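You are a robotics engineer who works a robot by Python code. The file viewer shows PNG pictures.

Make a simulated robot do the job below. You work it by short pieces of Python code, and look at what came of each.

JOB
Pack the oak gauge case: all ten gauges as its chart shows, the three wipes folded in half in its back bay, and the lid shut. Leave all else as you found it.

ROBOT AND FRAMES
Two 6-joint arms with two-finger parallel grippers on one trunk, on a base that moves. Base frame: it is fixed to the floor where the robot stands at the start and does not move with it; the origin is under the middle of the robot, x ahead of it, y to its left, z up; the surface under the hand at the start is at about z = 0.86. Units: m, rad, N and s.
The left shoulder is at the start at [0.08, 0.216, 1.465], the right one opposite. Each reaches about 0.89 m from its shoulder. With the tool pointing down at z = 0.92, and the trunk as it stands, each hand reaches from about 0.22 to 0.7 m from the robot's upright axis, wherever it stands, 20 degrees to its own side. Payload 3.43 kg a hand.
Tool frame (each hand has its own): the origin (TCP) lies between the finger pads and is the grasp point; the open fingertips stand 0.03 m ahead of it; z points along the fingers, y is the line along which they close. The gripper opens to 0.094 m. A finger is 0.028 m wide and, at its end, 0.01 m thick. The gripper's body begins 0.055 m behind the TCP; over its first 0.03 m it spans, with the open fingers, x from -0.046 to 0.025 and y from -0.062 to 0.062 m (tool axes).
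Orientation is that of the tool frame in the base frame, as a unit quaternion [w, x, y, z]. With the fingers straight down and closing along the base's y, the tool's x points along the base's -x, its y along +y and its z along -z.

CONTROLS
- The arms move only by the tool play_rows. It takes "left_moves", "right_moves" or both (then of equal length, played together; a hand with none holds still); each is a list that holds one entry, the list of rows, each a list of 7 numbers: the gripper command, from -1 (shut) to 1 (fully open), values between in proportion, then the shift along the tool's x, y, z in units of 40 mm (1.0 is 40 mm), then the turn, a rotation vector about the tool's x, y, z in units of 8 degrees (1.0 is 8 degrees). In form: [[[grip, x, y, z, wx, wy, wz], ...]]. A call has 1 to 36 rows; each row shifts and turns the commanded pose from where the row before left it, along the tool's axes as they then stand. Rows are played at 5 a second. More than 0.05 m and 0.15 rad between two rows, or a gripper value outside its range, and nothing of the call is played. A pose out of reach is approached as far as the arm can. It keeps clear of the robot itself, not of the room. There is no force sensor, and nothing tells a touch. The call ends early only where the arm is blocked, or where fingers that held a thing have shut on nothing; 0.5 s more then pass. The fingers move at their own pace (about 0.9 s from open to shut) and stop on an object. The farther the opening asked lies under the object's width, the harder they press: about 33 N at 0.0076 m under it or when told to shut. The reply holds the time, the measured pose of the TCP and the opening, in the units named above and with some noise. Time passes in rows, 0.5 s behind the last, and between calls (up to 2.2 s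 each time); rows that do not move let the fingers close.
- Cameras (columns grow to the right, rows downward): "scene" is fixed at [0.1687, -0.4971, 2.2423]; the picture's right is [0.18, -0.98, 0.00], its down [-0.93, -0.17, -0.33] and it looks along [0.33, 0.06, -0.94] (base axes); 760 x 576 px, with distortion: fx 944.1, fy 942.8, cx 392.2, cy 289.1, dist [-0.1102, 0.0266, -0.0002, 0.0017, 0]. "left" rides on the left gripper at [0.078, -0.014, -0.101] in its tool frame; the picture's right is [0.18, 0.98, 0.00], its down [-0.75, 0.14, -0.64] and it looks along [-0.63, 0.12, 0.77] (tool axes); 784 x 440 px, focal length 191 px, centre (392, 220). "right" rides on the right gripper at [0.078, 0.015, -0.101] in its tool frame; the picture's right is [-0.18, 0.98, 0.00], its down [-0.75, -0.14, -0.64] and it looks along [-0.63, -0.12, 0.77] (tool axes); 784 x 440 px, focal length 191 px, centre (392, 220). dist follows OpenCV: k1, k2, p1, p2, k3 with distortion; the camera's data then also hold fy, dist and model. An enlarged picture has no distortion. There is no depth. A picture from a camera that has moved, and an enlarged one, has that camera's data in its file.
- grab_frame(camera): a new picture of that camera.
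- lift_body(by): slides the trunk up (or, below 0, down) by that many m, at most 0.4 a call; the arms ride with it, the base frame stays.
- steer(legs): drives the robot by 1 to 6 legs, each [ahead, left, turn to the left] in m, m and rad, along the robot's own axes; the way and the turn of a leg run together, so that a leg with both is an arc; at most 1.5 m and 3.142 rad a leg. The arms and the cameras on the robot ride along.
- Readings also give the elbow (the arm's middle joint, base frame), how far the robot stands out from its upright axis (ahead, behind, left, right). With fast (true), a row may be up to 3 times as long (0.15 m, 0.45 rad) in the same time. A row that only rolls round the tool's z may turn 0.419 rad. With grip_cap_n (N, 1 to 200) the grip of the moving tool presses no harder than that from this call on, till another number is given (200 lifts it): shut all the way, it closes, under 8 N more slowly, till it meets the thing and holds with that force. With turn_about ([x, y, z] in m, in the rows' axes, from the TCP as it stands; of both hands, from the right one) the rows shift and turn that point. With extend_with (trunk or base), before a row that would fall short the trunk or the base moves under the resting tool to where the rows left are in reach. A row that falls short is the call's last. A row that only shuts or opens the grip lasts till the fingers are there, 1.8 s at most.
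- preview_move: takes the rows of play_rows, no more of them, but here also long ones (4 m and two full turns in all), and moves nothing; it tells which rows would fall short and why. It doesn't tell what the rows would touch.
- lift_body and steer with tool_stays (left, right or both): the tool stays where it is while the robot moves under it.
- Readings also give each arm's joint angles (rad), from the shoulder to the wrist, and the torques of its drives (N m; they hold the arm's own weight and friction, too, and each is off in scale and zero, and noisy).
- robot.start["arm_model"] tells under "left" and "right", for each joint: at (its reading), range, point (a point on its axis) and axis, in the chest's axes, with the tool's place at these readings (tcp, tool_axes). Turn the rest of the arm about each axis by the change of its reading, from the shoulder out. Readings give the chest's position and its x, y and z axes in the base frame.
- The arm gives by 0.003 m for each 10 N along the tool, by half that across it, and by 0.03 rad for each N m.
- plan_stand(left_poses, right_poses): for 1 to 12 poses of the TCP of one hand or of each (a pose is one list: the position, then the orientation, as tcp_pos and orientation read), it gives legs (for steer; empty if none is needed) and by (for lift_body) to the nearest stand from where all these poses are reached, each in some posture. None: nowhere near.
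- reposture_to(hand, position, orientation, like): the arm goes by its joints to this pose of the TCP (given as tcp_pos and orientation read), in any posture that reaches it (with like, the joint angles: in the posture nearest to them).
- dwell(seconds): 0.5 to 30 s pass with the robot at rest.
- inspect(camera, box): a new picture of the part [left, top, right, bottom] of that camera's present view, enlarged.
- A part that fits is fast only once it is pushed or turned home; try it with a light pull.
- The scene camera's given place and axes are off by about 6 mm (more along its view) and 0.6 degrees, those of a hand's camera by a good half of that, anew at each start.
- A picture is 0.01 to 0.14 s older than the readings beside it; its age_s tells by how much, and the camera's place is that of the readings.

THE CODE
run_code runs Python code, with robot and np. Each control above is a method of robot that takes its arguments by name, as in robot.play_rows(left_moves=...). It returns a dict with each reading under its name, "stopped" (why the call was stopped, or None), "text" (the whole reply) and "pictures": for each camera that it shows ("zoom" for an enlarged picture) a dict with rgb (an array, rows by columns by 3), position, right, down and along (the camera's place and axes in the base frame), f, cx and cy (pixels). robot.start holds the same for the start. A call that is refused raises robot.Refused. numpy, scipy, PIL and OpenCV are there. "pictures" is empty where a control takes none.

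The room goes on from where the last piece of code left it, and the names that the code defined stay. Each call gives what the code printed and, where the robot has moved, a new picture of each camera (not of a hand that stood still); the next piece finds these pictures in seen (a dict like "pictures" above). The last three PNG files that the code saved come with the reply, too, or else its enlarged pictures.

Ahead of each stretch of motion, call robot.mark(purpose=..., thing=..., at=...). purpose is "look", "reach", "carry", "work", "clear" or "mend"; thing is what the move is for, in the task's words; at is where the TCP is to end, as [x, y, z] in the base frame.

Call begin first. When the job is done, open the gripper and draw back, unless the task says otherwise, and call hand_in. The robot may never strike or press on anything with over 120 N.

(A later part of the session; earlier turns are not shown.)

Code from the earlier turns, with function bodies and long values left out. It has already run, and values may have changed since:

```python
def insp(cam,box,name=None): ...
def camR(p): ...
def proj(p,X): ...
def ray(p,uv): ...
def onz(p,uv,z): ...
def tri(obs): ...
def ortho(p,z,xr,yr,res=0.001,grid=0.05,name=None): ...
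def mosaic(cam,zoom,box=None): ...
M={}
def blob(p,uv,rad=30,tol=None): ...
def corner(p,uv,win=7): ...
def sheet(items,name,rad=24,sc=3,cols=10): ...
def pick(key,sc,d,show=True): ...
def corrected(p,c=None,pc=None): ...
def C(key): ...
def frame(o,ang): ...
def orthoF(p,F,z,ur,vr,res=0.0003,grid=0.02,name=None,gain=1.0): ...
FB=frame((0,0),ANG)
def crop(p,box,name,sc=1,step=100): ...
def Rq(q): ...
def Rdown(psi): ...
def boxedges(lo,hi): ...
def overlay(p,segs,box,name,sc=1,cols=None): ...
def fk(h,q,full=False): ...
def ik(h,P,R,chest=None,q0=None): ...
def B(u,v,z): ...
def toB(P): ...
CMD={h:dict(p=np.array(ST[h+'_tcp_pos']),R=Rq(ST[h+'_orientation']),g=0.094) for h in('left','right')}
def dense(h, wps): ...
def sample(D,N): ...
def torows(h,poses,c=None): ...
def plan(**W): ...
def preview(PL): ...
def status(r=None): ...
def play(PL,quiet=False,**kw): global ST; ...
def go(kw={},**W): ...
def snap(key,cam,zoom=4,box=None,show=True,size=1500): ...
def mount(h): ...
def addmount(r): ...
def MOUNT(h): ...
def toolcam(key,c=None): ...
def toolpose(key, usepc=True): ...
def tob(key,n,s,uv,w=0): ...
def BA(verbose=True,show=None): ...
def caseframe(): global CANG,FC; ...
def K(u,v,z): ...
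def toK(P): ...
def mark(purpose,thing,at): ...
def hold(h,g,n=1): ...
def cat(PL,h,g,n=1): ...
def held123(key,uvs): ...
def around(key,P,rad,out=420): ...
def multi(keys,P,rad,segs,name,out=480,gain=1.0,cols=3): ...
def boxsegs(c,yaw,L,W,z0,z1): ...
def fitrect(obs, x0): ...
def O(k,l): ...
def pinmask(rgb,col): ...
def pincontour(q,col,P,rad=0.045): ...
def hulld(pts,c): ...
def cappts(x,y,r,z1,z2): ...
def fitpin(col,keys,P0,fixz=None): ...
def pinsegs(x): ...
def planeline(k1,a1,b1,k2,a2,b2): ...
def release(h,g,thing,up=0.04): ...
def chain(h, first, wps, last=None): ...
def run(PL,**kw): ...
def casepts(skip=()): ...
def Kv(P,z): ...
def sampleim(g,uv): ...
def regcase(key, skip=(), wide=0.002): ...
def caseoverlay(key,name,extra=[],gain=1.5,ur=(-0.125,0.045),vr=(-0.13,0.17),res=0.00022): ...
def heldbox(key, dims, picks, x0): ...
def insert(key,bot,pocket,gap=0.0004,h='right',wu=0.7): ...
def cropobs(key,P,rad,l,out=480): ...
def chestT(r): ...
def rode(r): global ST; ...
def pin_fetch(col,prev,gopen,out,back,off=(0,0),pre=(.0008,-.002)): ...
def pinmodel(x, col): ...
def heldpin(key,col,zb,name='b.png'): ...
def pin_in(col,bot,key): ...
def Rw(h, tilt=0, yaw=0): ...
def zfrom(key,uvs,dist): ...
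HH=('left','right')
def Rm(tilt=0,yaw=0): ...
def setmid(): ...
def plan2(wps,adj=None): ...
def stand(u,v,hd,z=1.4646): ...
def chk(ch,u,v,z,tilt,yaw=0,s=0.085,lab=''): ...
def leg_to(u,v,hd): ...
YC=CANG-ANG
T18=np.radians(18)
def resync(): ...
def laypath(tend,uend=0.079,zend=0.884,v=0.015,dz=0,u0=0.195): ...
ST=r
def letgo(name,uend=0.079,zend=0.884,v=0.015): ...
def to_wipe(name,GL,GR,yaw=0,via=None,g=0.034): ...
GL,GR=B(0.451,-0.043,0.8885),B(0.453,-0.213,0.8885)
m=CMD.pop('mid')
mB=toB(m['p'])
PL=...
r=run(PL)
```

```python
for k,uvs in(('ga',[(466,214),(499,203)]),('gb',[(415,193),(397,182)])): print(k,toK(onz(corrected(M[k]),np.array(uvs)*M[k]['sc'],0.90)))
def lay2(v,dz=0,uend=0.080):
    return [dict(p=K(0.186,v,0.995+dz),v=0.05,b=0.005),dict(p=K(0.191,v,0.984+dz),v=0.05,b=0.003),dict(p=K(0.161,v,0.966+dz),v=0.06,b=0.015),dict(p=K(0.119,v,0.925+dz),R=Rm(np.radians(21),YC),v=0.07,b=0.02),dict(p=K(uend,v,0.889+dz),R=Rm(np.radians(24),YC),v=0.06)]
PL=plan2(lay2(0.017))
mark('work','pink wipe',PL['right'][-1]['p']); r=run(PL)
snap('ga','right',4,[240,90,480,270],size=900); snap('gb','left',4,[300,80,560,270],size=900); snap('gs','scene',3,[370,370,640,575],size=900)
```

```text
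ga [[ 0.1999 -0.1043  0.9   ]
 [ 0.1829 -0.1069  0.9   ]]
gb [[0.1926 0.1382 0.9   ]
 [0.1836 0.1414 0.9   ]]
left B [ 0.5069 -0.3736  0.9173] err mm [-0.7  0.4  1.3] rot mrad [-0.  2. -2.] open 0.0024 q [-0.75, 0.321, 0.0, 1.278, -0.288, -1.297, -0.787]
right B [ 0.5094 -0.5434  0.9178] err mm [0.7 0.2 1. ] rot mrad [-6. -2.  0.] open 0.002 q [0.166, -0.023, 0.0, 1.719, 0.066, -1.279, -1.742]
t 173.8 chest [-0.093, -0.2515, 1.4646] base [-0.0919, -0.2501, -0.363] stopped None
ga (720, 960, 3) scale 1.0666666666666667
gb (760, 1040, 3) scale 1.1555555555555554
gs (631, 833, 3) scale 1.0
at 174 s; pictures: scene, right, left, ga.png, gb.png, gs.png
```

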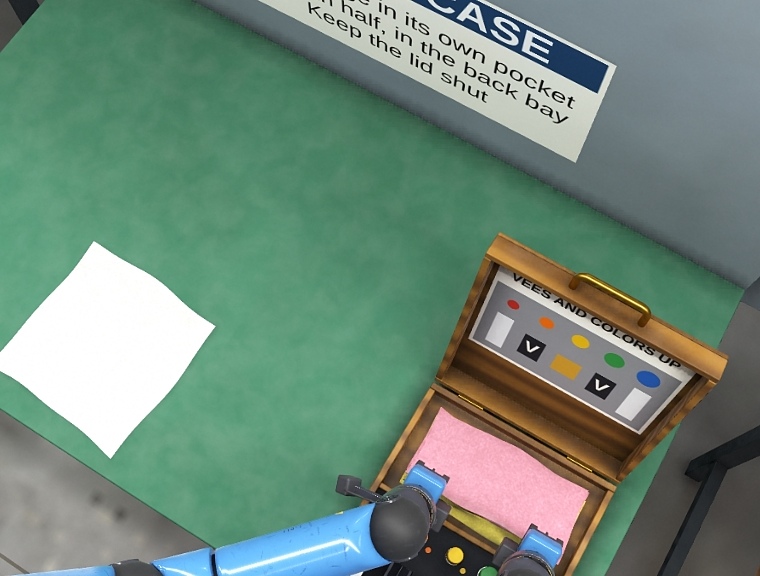

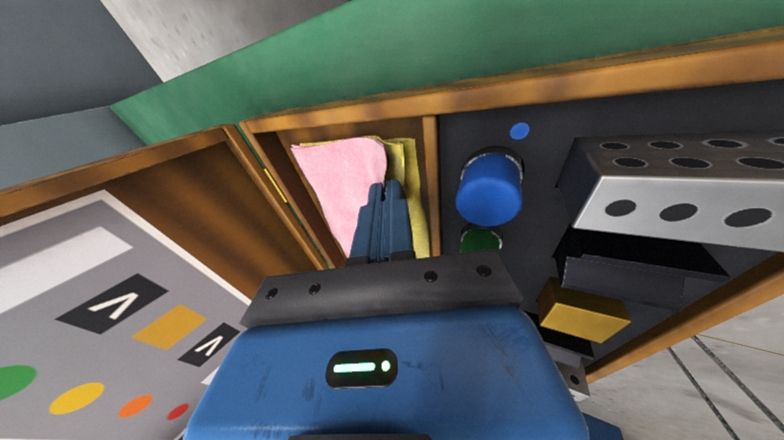

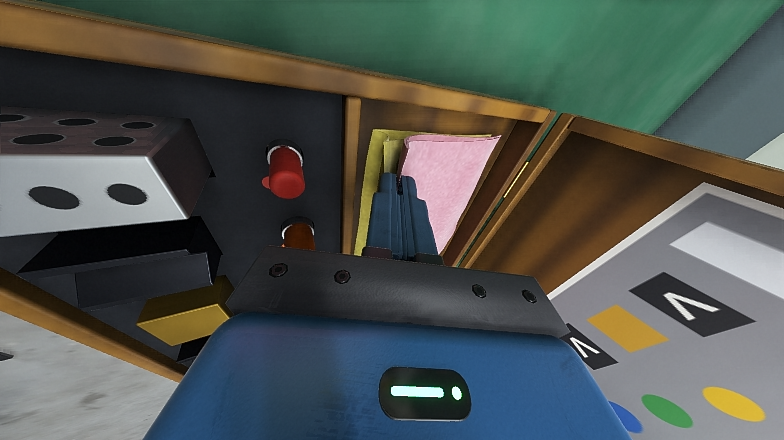

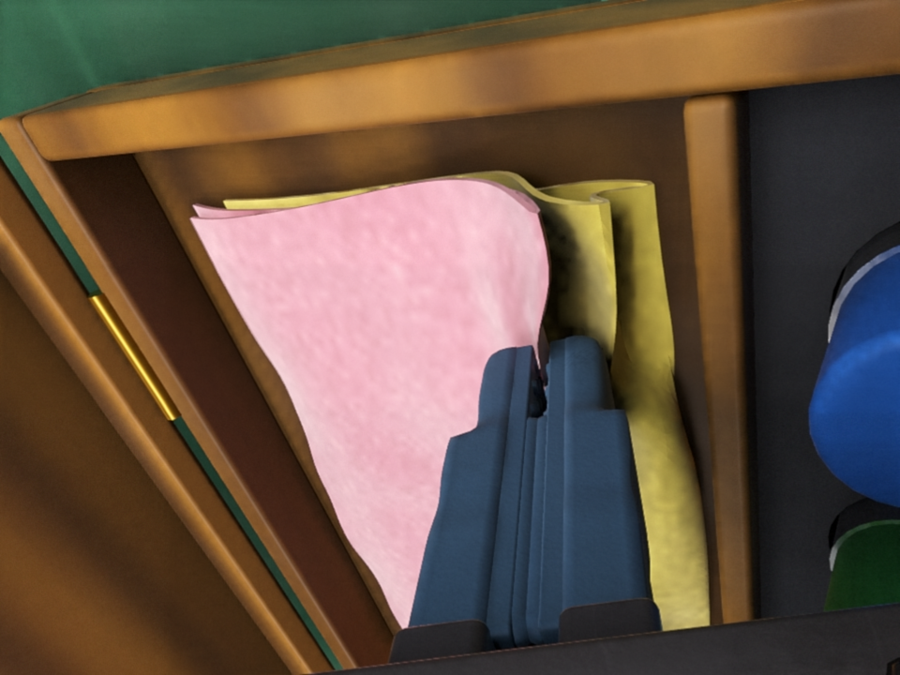

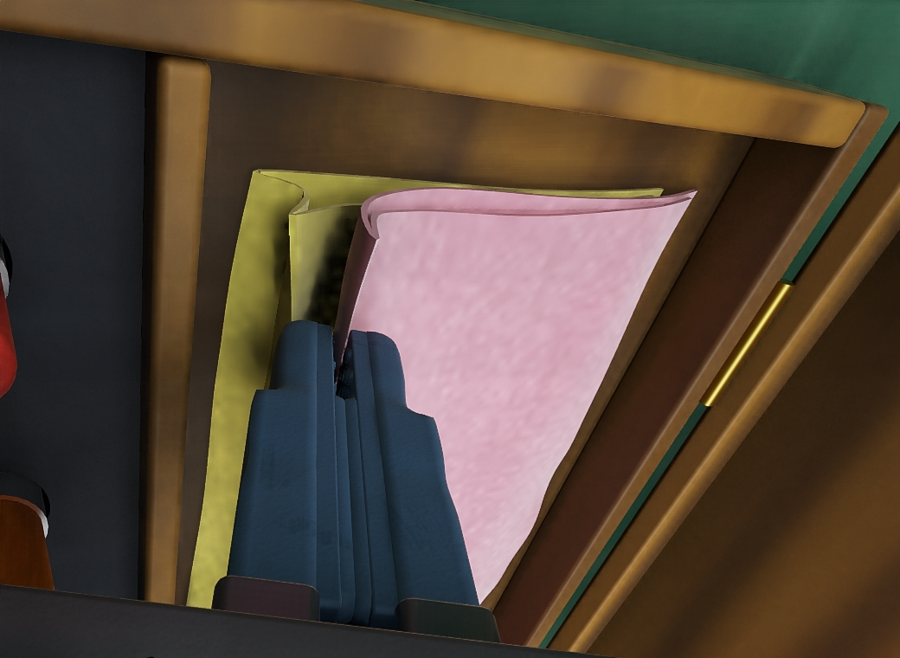

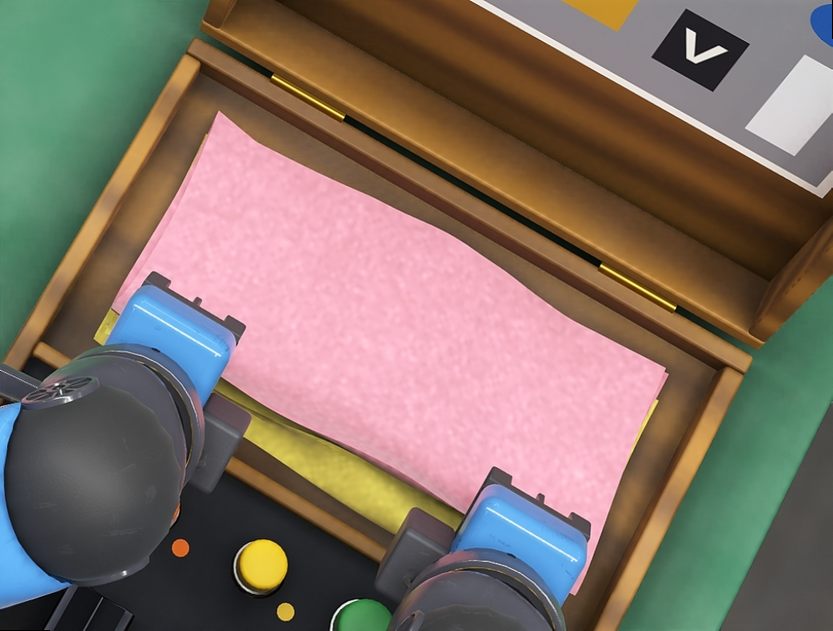

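```python
run(plan2([dict(p=K(0.0735,0.017,0.890),v=0.04)]),quiet=True)
r=letgo('pink wipe',uend=0.0735,zend=0.890,v=0.017)
snap('ga','right',4,[240,90,480,270],size=900); snap('gb','left',4,[300,80,560,270],size=900); snap('gs','scene',3,[370,370,640,575],size=900)
```

```text
left B [ 0.4785 -0.3713  0.9832] err mm [-0.9 -0.4  1.2] rot mrad [-2.  5. -4.] open 0.0364 q [-0.791, 0.262, 0.0, 1.573, -0.288, -1.531, -0.817]
right B [ 0.4816 -0.5404  0.9832] err mm [ 1.2 -0.2  0.4] rot mrad [-6. -2.  0.] open 0.036 q [0.171, -0.079, 0.0, 1.986, 0.066, -1.489, -1.733]
t 177.0 chest [-0.0925, -0.2519, 1.4646] base [-0.0919, -0.2501, -0.363] stopped None
ga (720, 960, 3) scale 1.0666666666666667
gb (760, 1040, 3) scale 1.1555555555555554
gs (631, 833, 3) scale 1.0
at 177 s; pictures: scene, right, left, ga.png, gb.png, gs.png
```

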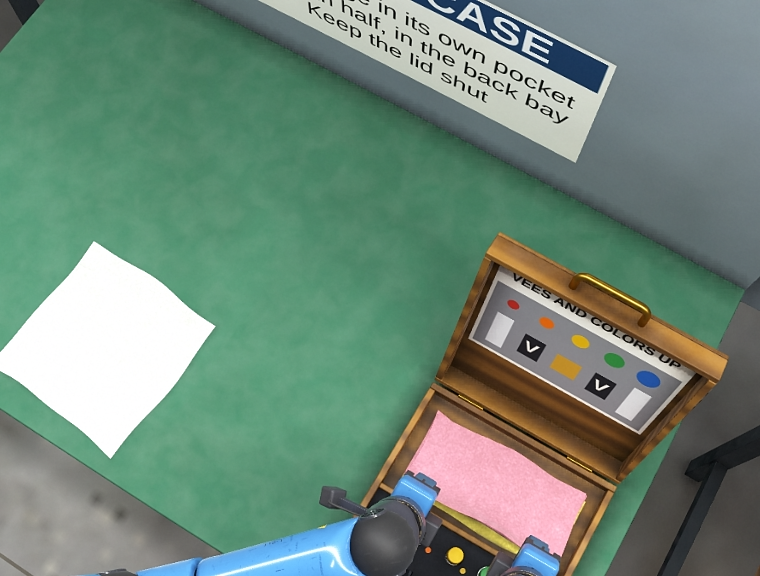

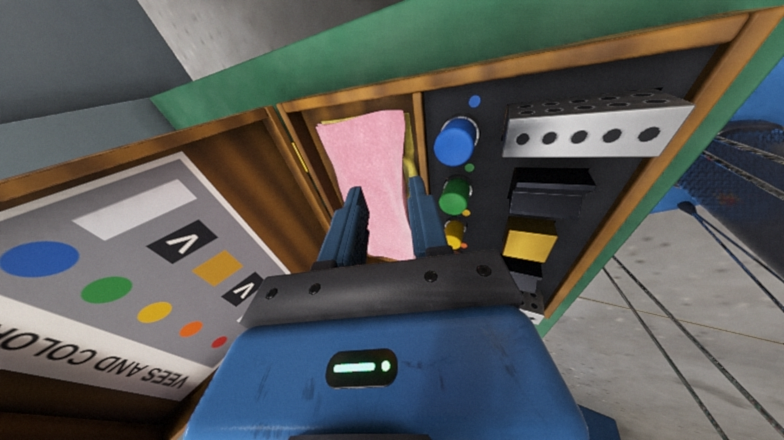

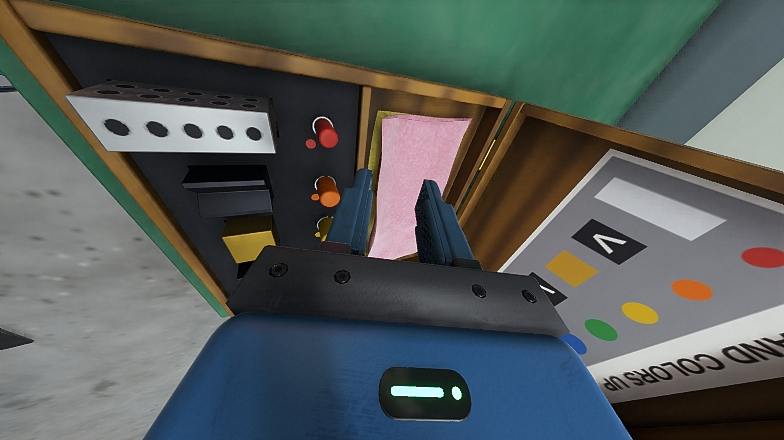

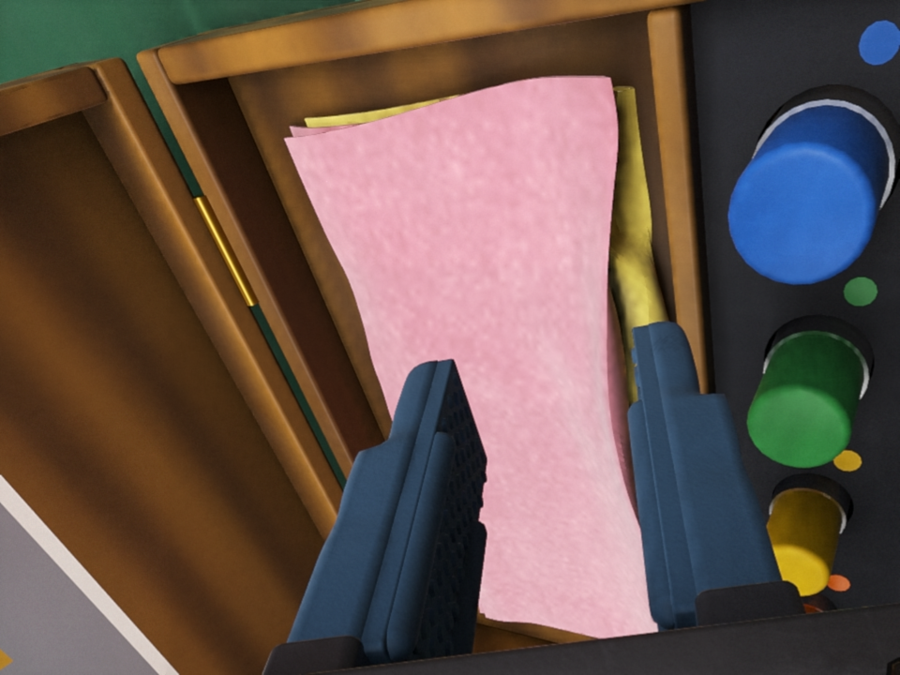

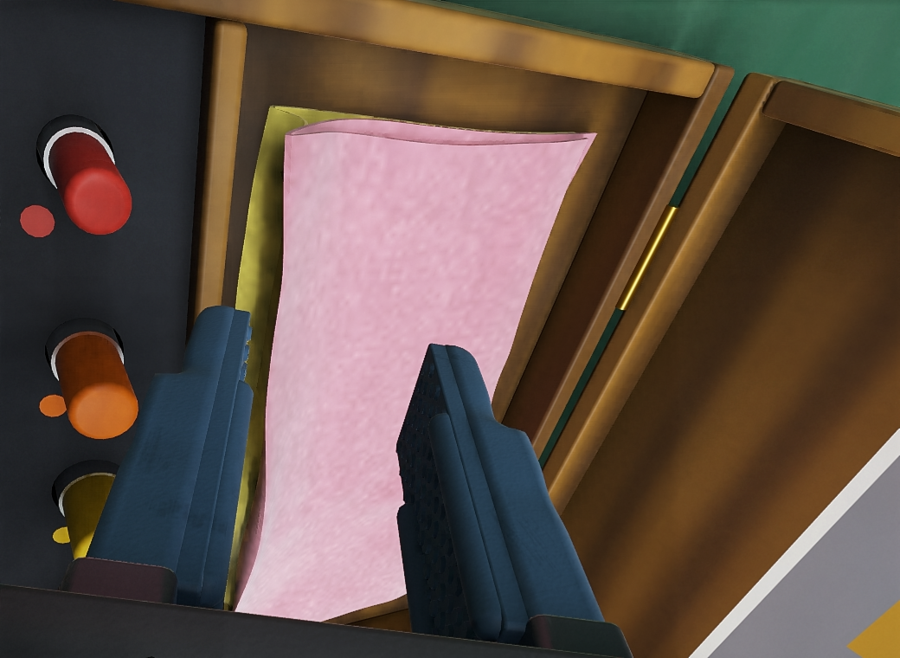

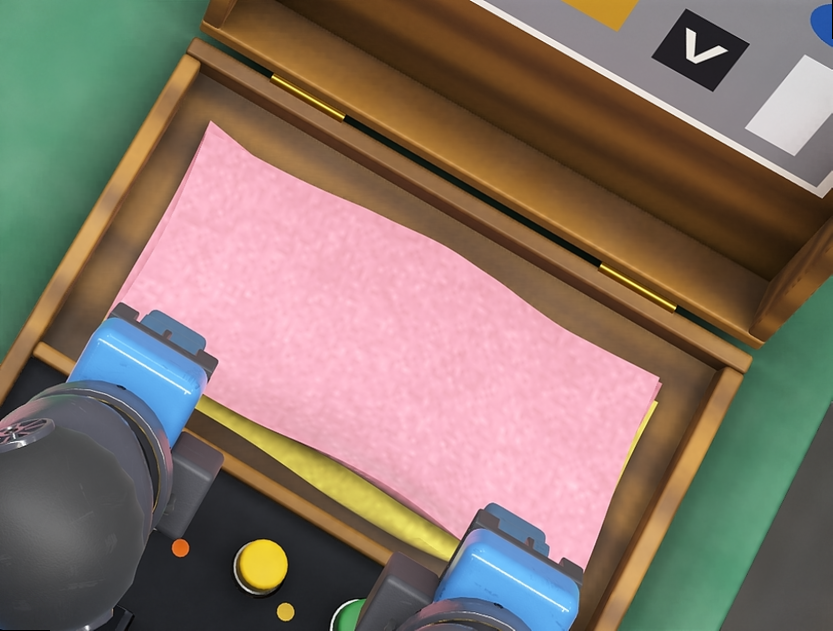

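```python
def pinkmask(rgb):
    r,g,b=[rgb[...,i].astype(int) for i in range(3)]
    return (r-g>25)&(b-g>4)&(r>120)&(g>80)
def front_profile(keys,maskf,vs,zs=np.arange(0.872,0.915,0.002)):
    out={}
    for k in keys:
        q=dict(corrected(M[k])); m=maskf(q['rgb']).astype(np.float32)
        us=np.arange(0.04,0.13,0.0005); A=np.zeros((len(vs),len(zs)))
        for j,z in enumerate(zs):
            P=np.stack(np.meshgrid(us,vs),-1); s=sampleim(m,proj(q,Kv(P,z)))>0.5
            A[:,j]=[us[np.argmax(x)] if x.any() else np.nan for x in s]
        out[k]=A
    return out,zs
vs=np.array([0.13,0.11,0.06,0.04,0.02,0.0,-0.02,-0.04,-0.08,-0.1])
o,zs=front_profile(['ga','gb','gs'],pinkmask,vs)
print('z',(zs[::3]*1000).round())
for i,v in enumerate(vs):
    print(v,*['%s %s'%(k,(o[k][i,::3]*1000).round().tolist()) for k in o],sep='\n   ')
```

```text
z [872. 878. 884. 890. 896. 902. 908. 914.]
0.13
   ga [86.0, 98.0, nan, nan, nan, nan, nan, nan]
   gb [70.0, 67.0, 65.0, 62.0, 60.0, 57.0, 55.0, 53.0]
   gs [86.0, 85.0, 85.0, 84.0, 83.0, 82.0, 81.0, 80.0]
0.11
   ga [85.0, 81.0, 77.0, 87.0, nan, nan, nan, nan]
   gb [72.0, 70.0, 68.0, 65.0, 63.0, 61.0, 58.0, 56.0]
   gs [92.0, 91.0, 90.0, 90.0, 89.0, 88.0, 87.0, 86.0]
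0.06
   ga [82.0, 80.0, 77.0, 75.0, 72.0, 69.0, 66.0, 63.0]
   gb [76.0, 73.0, 70.0, 68.0, 65.0, 63.0, 60.0, 58.0]
   gs [70.0, 69.0, 68.0, 67.0, 67.0, 66.0, 65.0, 64.0]
0.04
   ga [85.0, 81.0, 77.0, 73.0, 71.0, 68.0, 66.0, 63.0]
   gb [77.0, 74.0, 72.0, 70.0, 67.0, 65.0, 63.0, 61.0]
   gs [72.0, 71.0, 70.0, 70.0, 69.0, 68.0, 67.0, 66.0]
0.02
   ga [84.0, 81.0, 78.0, 76.0, 72.0, 68.0, 65.0, 62.0]
   gb [79.0, 77.0, 75.0, 72.0, 70.0, 67.0, 64.0, 61.0]
   gs [74.0, 73.0, 72.0, 72.0, 71.0, 70.0, 69.0, 69.0]
0.0
   ga [83.0, 81.0, 78.0, 75.0, 72.0, 69.0, 66.0, 63.0]
   gb [82.0, 80.0, 76.0, 73.0, 70.0, 67.0, 63.0, 60.0]
   gs [75.0, 74.0, 73.0, 72.0, 71.0, 70.0, 70.0, 69.0]
-0.02
   ga [82.0, 79.0, 77.0, 74.0, 71.0, 68.0, 66.0, 63.0]
   gb [82.0, 78.0, 75.0, 71.0, 68.0, 65.0, 62.0, 59.0]
   gs [74.0, 73.0, 72.0, 71.0, 71.0, 70.0, 69.0, 68.0]
-0.04
   ga [81.0, 78.0, 76.0, 73.0, 70.0, 67.0, 64.0, 62.0]
   gb [81.0, 77.0, 74.0, 70.0, 67.0, 64.0, 67.0, 78.0]
   gs [73.0, 72.0, 72.0, 71.0, 70.0, 69.0, 68.0, 67.0]
-0.08
   ga [72.0, 70.0, 68.0, 66.0, 64.0, 61.0, 59.0, 57.0]
   gb [79.0, 83.0, 90.0, 104.0, nan, nan, nan, nan]
   gs [95.0, 94.0, 93.0, 93.0, 92.0, 91.0, 90.0, 89.0]
-0.1
   ga [68.0, 66.0, 63.0, 61.0, 59.0, 56.0, 54.0, 52.0]
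   gb [102.0, 116.0, nan, nan, nan, nan, nan, nan]
   gs [86.0, 85.0, 88.0, 87.0, 86.0, 85.0, 85.0, 83.0]
at 177 s; pictures: none, as the robot has not moved
```

```python
YW=np.radians(-4.16)
GL,GR=B(0.459,0.2473,0.8885),B(0.4465,0.0777,0.8885)
chk(stand(0.005,-0.09,0),0.4527,0.1625,0.861,0,-4.16); chk(stand(0.005,-0.09,0),0.55,0.13,1.028,18,0)
mark('reach','white wipe',GR)
r=robot.steer(legs=[leg_to(0.005,-0.09,0)]); rode(r); print(r['chest axes'])
W={}
for h,G in(('left',GL),('right',GR)):
    W[h]=[dict(p=G+FB[2]*(-0.08)+[0,0,0.085],R=Rw(h,0.08,YW),g=0.034,b=0.06),dict(p=G+[0,0,0.045],R=Rw(h,0,YW),b=0.025),dict(p=G+[0,0,0.018],v=0.12)]
r=run(plan(**W)); print(r['chest axes'])
```

```text
(0.4527, 0.1625, 0.861, 0) l [ 0.31  0.1   1.55 -0.   -1.65 -1.96] e=0.0000 r [-0.81  0.53  0.91  0.   -1.45 -0.68] e=0.0000
 (0.55, 0.13, 1.028, 18) l [ 0.22  0.21  1.91  0.07 -1.81 -1.77] e=0.0000 r [-0.73  0.54  1.4  -0.21 -1.7  -0.89] e=0.0000
left B [ 0.4813 -0.1839  0.9832] err mm [-1.1 -0.7  1.2] rot mrad [-4.  6. -2.] open 0.0364 q [-0.791, 0.26, 0.0, 1.573, -0.288, -1.531, -0.817]
right B [ 0.4856 -0.3537  0.984 ] err mm [ 0.6 -1.2  1.2] rot mrad [-3. -3.  0.] open 0.036 q [0.175, -0.079, 0.0, 1.986, 0.072, -1.491, -1.735]
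t 179.2 chest [-0.0256, -0.0804, 1.4646] base [-0.0244, -0.0851, -0.358] stopped None
[[0.9377, -0.3475, -0.0002], [0.3475, 0.9377, -0.0016], [0.0007, 0.0015, 1.0]]
left B [0.4594 0.2436 0.907 ] err mm [-1.  -3.6  0.5] rot mrad [-2.  6. -4.] open 0.0334 q [0.291, 0.105, 0.0, 1.593, 0.002, -1.705, -1.944]
right B [0.4475 0.0745 0.9073] err mm [-0.2 -3.4  0.8] rot mrad [-2. -1. -3.] open 0.0332 q [-0.799, 0.503, 0.0, 1.021, 0.0, -1.52, -0.689]
t 182.3 chest [-0.0268, -0.0831, 1.4646] base [-0.0246, -0.0855, -0.36] stopped None
[[0.9376, -0.3478, -0.0001], [0.3478, 0.9376, 0.0002], [0.0, -0.0002, 1.0]]
at 182 s; pictures: scene, right, left
```

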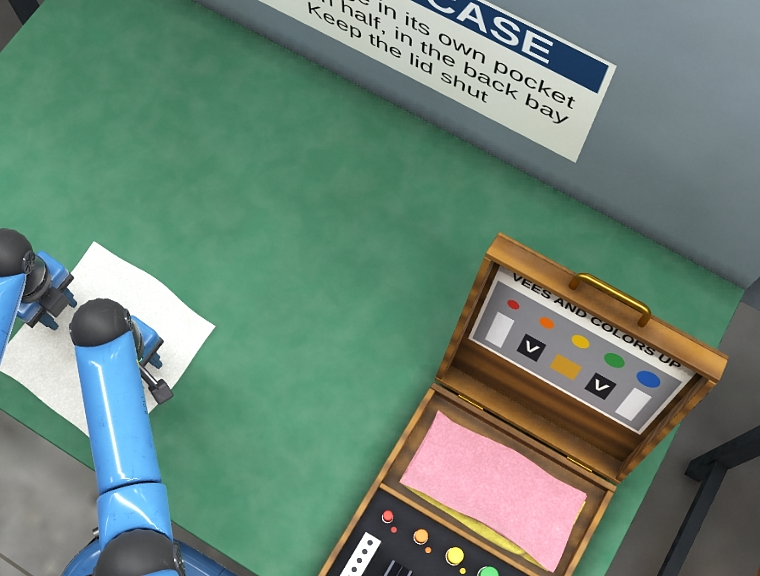

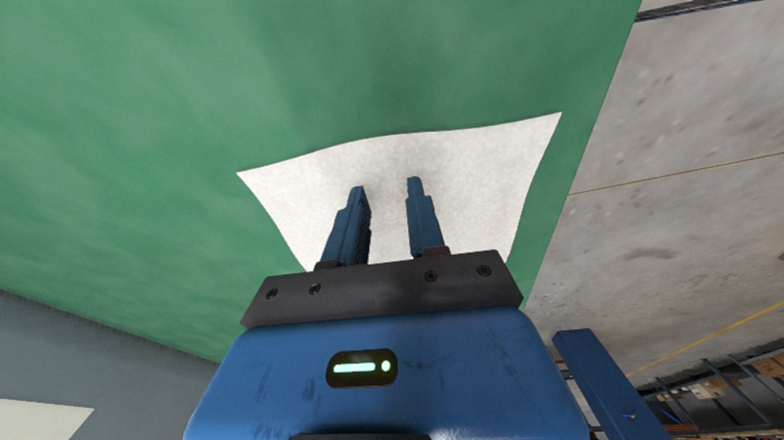

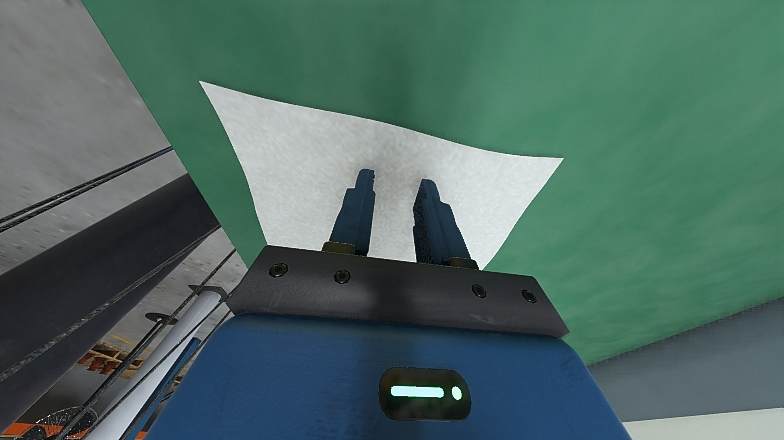

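```python
snap('s2','scene',4,[370,370,640,575],size=1000)
resync()
W={h:[dict(p=G+[0,0,0.008],v=0.06,b=0.003),dict(p=G+[0,0,0.0004],v=0.04)] for h,G in(('left',GL),('right',GR))}
r=run(plan(**W)); print(r['left_joint torques'],r['right_joint torques'])
assert all(r[h+'_tcp_pos'][2]<0.8918 for h in HH)
mark('work','white wipe',GR)
r=run({h:hold(h,0.0) for h in HH})
snap('ga','right',3,[200,60,590,280],size=900); snap('gb','left',3,[200,60,590,280],size=900)
```

```text
s2 (841, 1109, 3) scale 1.109
left B [0.459  0.2477 0.8913] err mm [0.1 0.3 2.4] rot mrad [-1.  2. -4.] open 0.0334 q [0.3, 0.108, 0.0, 1.538, 0.002, -1.649, -1.955]
right B [0.4466 0.0781 0.8911] err mm [0.2 0.3 2.2] rot mrad [ 0. -4. -3.] open 0.0332 q [-0.805, 0.525, 0.0, 0.929, -0.002, -1.45, -0.684]
t 183.3 chest [-0.0282, -0.083, 1.4648] base [-0.0246, -0.0855, -0.36] stopped None
[2.18, 12.26, 2.07, 2.76, -0.31, 0.52, 0.14] [-1.38, 16.91, 0.26, 6.59, 0.0, -0.05, 0.13]
left B [0.4594 0.2474 0.8913] err mm [ 0.4 -0.1  2.4] rot mrad [-4. -5. -8.] open 0.0022 q [0.3, 0.105, 0.0, 1.545, 0.003, -1.646, -1.957]
right B [0.4467 0.0787 0.8914] err mm [0.5 0.9 2.5] rot mrad [  5. -11.  -1.] open 0.007 q [-0.805, 0.517, 0.0, 0.944, 0.002, -1.45, -0.686]
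t 188.4 chest [-0.0273, -0.0829, 1.4646] base [-0.0246, -0.0855, -0.36] stopped None
ga (660, 1170, 3) scale 1.3
gb (660, 1170, 3) scale 1.3
at 188 s; pictures: scene, right, left, s2.png, ga.png, gb.png
```

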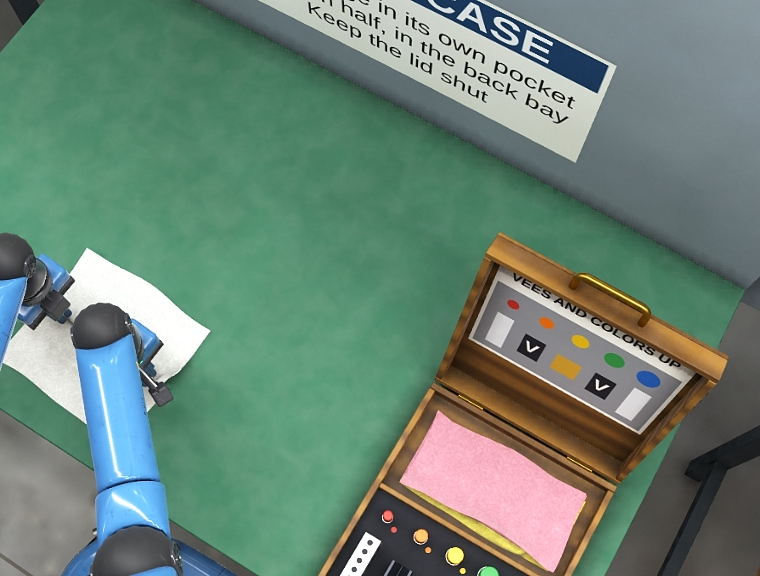

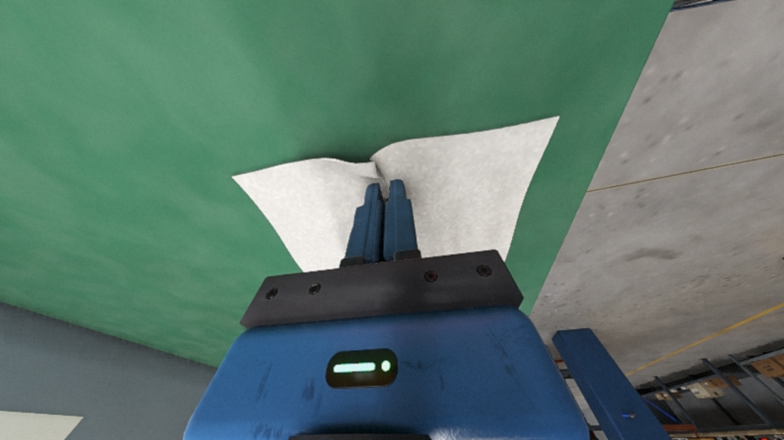

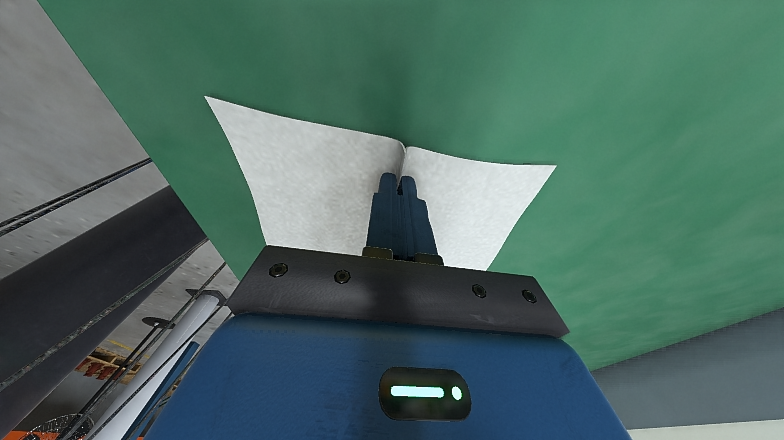

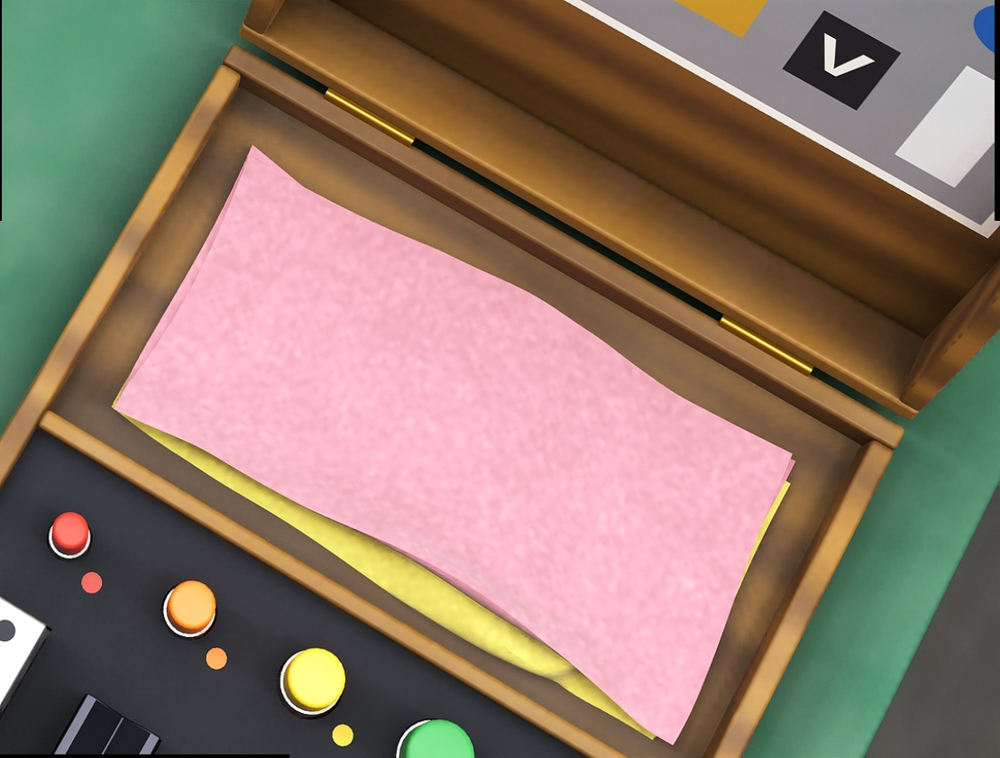

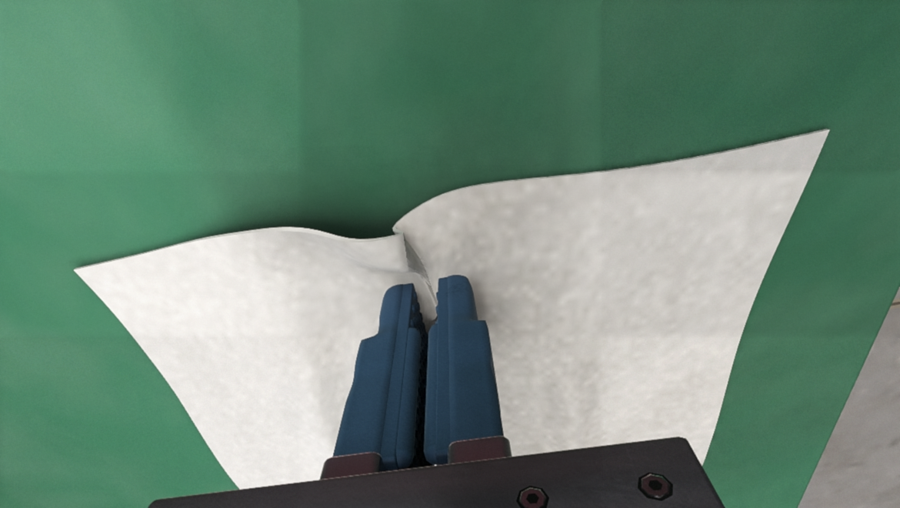

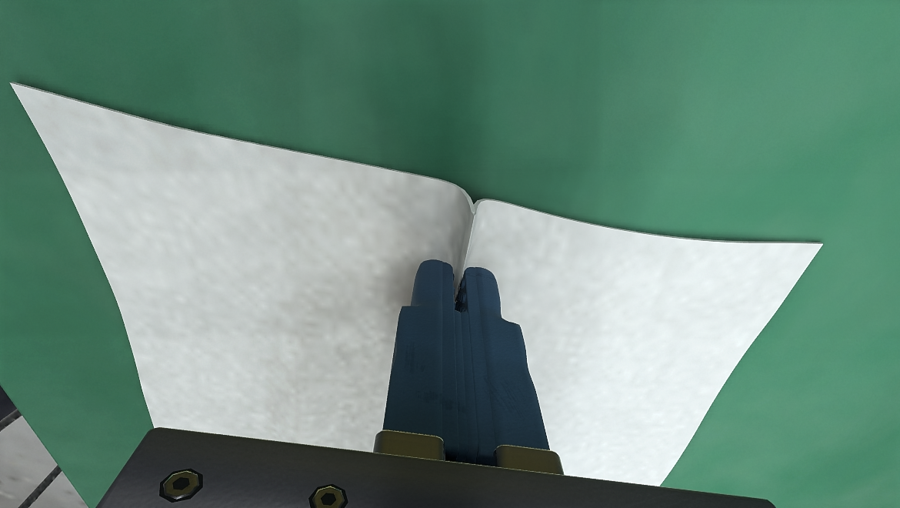

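```python
for k,h,uvs in(('ga','right',[(74,269),(830,128)]),('gb','left',[(824,243),(9,82)])):
    q=corrected(M[k]); P=toB(onz(q,np.array(uvs)*M[k]['sc'],0.861)); T=toB(toolpose(k,False)[0]); print(h,P,P[:,0]-T[0])
insp('right',[335,140,425,215]); insp('scene',[0,230,230,440]);
print(ST['right_opening'],ST['right_joint torques'])
```

```text
right [[0.5586 0.0323 0.861 ]
 [0.3298 0.0499 0.861 ]] [ 0.1108 -0.1181]
left [[0.5706 0.2788 0.861 ]
 [0.3478 0.2967 0.861 ]] [ 0.1106 -0.1123]
0.007 [-0.25, 14.47, 0.29, 5.82, -0.4, -0.47, 0.15]
at 188 s; pictures: 778_zoom.png, 779_zoom.png
```

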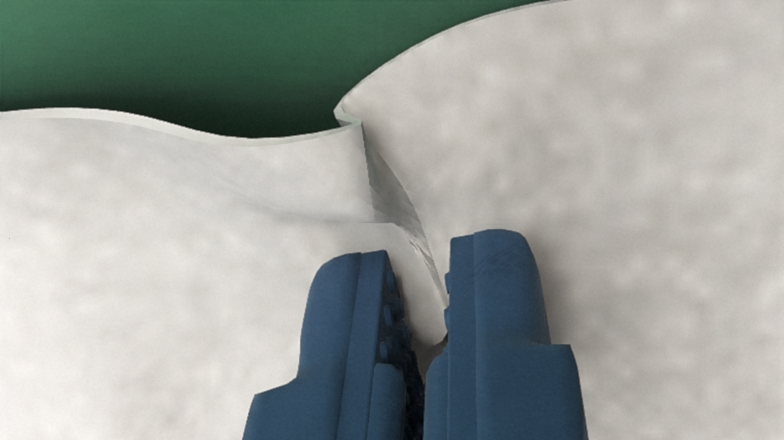

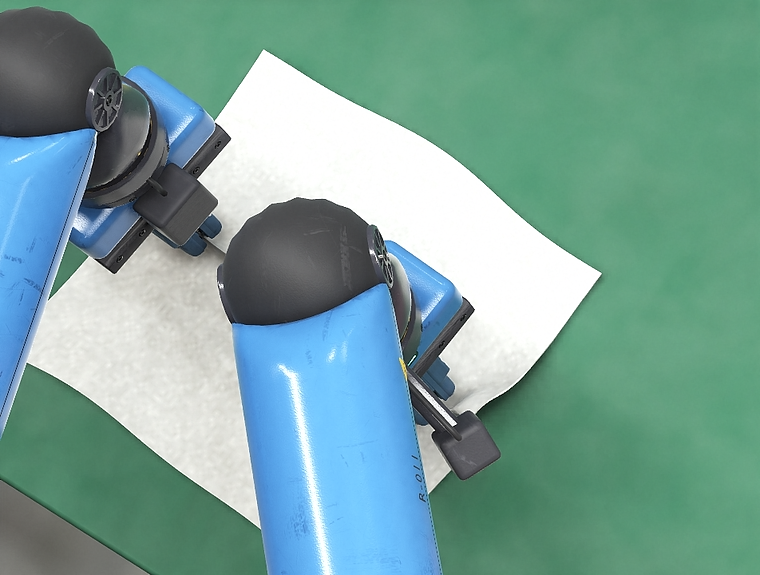

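```python
mark('mend','white wipe',GR)
r=run({'right':hold('right',0.036)})
snap('ga','right',4,[260,110,520,250],size=900)
```

```text
left B [0.4595 0.2474 0.8913] err mm [ 0.5 -0.1  2.4] rot mrad [-1. -3. -8.] open 0.0022 q [0.3, 0.105, 0.0, 1.545, 0.002, -1.648, -1.957]
right B [0.4476 0.078  0.8911] err mm [ 1.1 -0.1  2.2] rot mrad [-2. -4. -3.] open 0.0356 q [-0.806, 0.524, 0.0, 0.932, -0.005, -1.452, -0.684]
t 189.2 chest [-0.027, -0.0833, 1.4646] base [-0.0245, -0.0855, -0.36] stopped None
ga (560, 1040, 3) scale 1.1555555555555554
at 189 s; pictures: scene, right, ga.png
```

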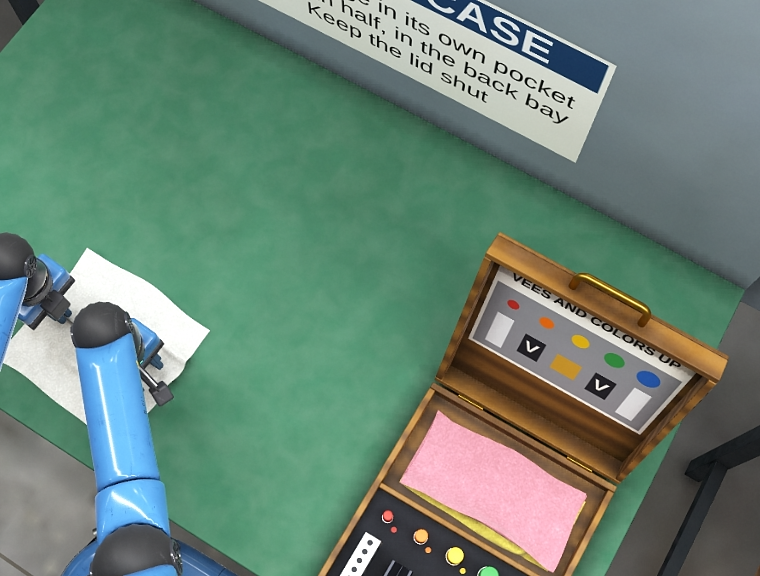

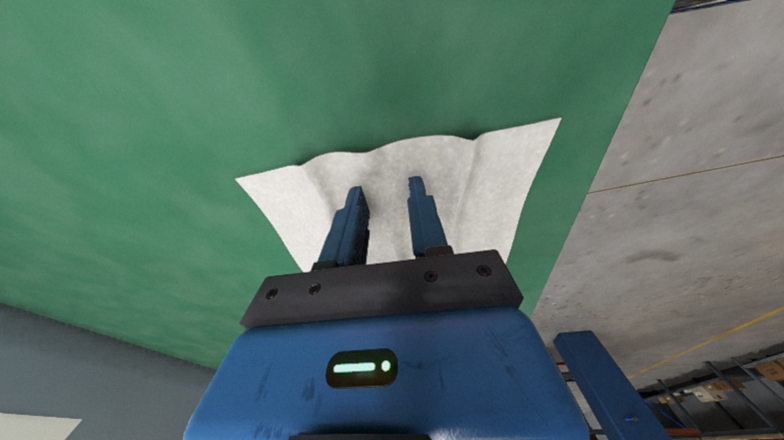

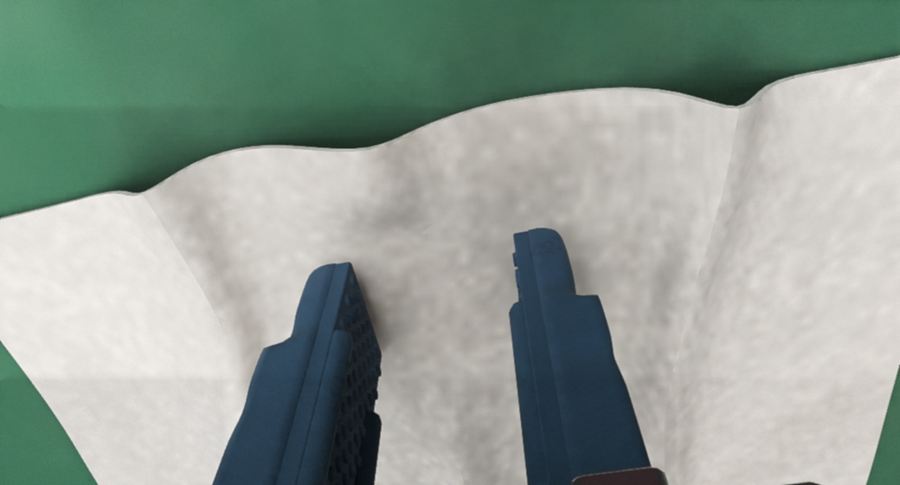

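```python
r=run({'right':hold('right',0.029)+hold('right',0.022)+hold('right',0.015)})
snap('ga','right',4,[260,110,520,250],size=900)
```

```text
left B [0.4594 0.2475 0.8913] err mm [0.4 0.  2.4] rot mrad [-4. -5. -8.] open 0.0022 q [0.3, 0.105, 0.0, 1.545, 0.003, -1.646, -1.957]
right B [0.4459 0.0779 0.8911] err mm [-0.5  0.4  2.2] rot mrad [ 3. -5. -1.] open 0.0136 q [-0.806, 0.517, 0.0, 0.942, 0.0, -1.454, -0.684]
t 190.8 chest [-0.0273, -0.0829, 1.4646] base [-0.0246, -0.0855, -0.358] stopped None
ga (560, 1040, 3) scale 1.1555555555555554
at 191 s; pictures: scene, right, ga.png
```

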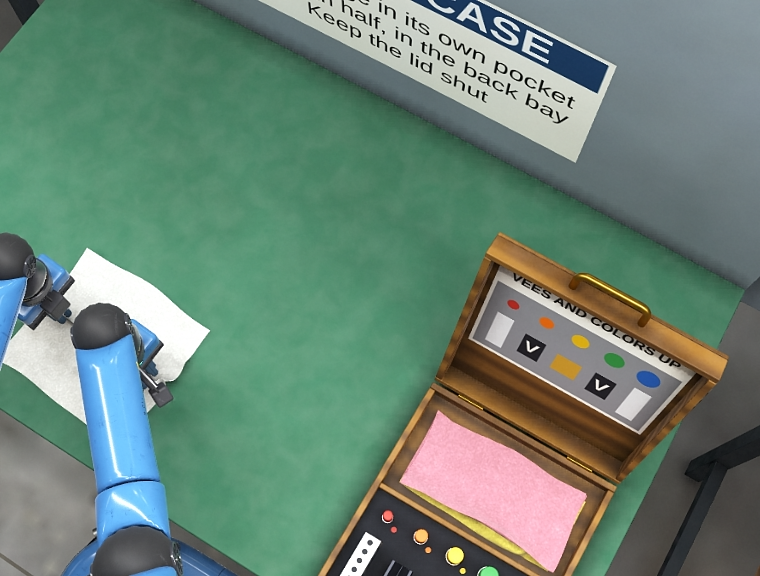

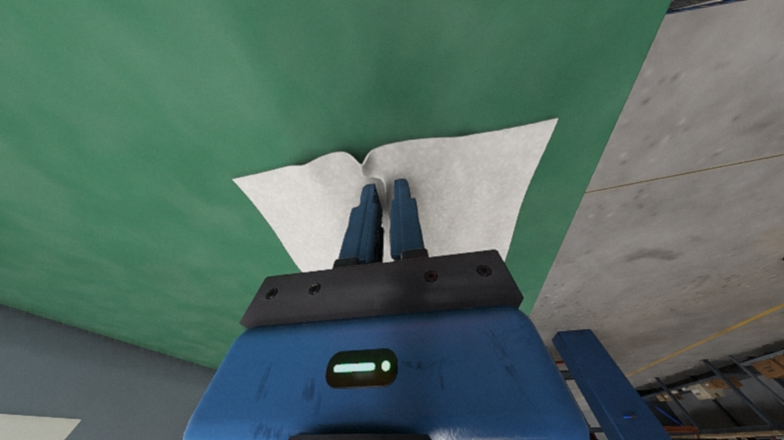

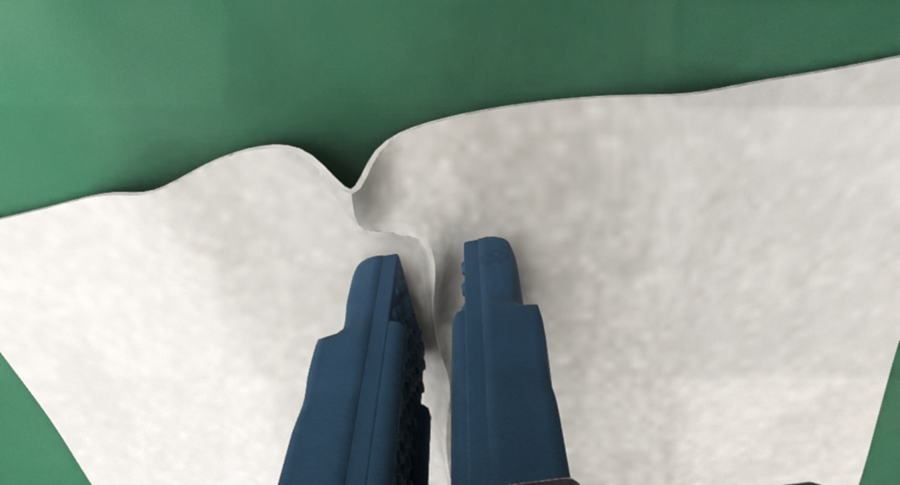

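```python
r=run({'right':hold('right',0.0)})
snap('ga','right',4,[230,100,570,250],size=1100)
```

```text
left B [0.4594 0.2474 0.8913] err mm [ 0.4 -0.1  2.4] rot mrad [-1. -3. -8.] open 0.0022 q [0.3, 0.105, 0.0, 1.545, 0.002, -1.646, -1.957]
right B [0.446  0.0783 0.8911] err mm [-0.3  0.7  2.2] rot mrad [-3. -7. -3.] open 0.002 q [-0.808, 0.52, 0.0, 0.937, -0.007, -1.454, -0.681]
t 192.0 chest [-0.0274, -0.0832, 1.4646] base [-0.0246, -0.0855, -0.36] stopped None
ga (600, 1360, 3) scale 1.2363636363636363
at 192 s; pictures: scene, right, ga.png
```

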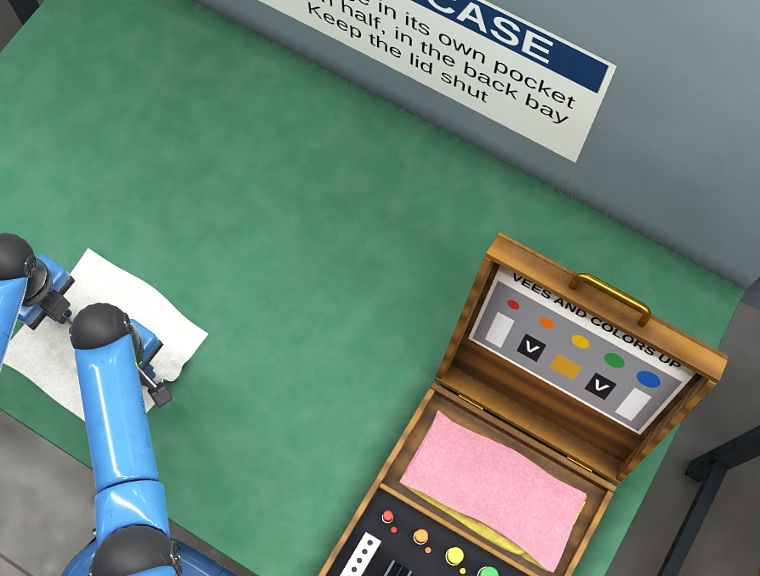

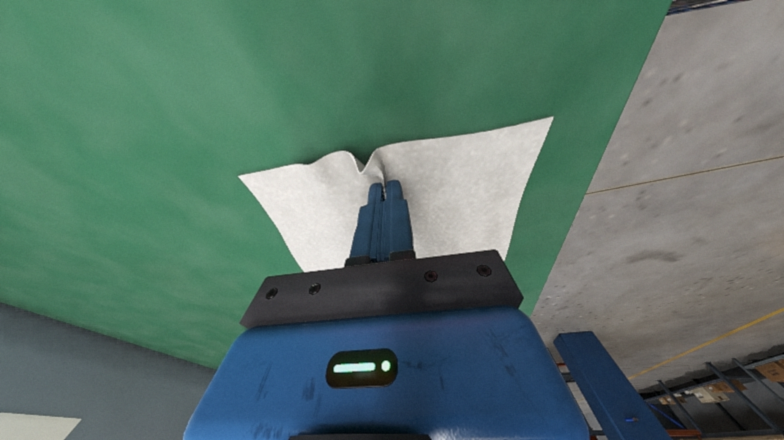

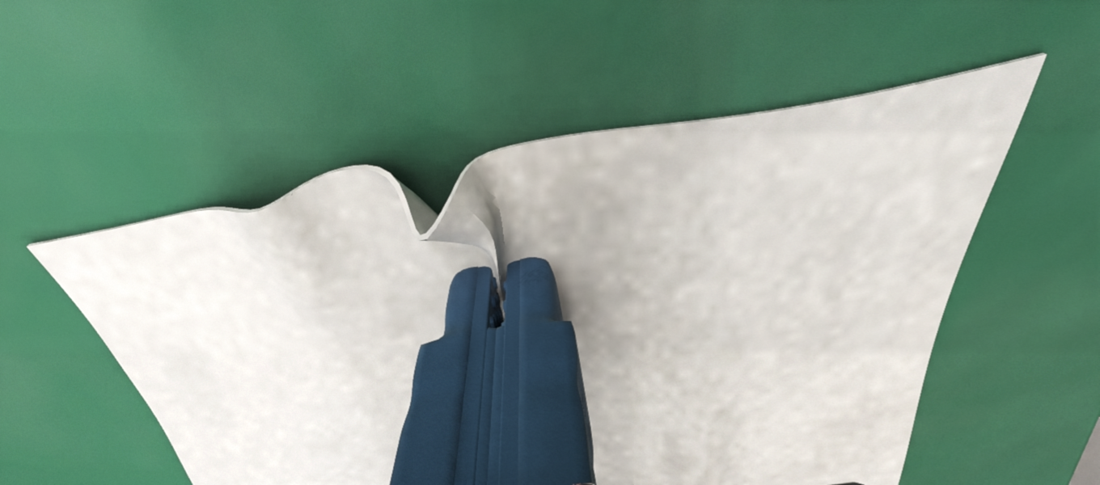

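```python
off=setmid(); m=CMD.pop('mid'); mB=toB(m['p']); print(mB)
PL=plan2([dict(p=B(mB[0],mB[1],0.94),v=0.10,b=0.03),dict(p=B(0.485,mB[1]-0.005,0.995),R=Rm(np.radians(11),YW*0.6),v=0.12,b=0.03),dict(p=B(0.555,mB[1]-0.05,1.03),R=Rm(T18,YC),v=0.14)])
mark('carry','white wipe',K(0.062,0.017-0.085,0.917)); r=run(PL)
snap('ga','right',4,[280,60,500,250],size=800); snap('gb','left',4,[290,60,510,250],size=800)
```

```text
[0.4528 0.1625 0.8589]
left B [0.5465 0.1979 1.0585] err mm [ 0.5  0.1 -0.1] rot mrad [-3.  1. -3.] open 0.0022 q [0.166, 0.223, 0.0, 1.899, 0.061, -1.812, -1.726]
right B [0.5449 0.0283 1.0593] err mm [-0.1  0.9  0.8] rot mrad [ 1. -5.  1.] open 0.002 q [-0.689, 0.504, 0.0, 1.466, -0.204, -1.716, -0.927]
t 194.8 chest [-0.0264, -0.0825, 1.4646] base [-0.0246, -0.0855, -0.36] stopped None
ga (760, 880, 3) scale 1.1
gb (760, 880, 3) scale 1.1
at 196 s; pictures: scene, right, left, ga.png, gb.png
```

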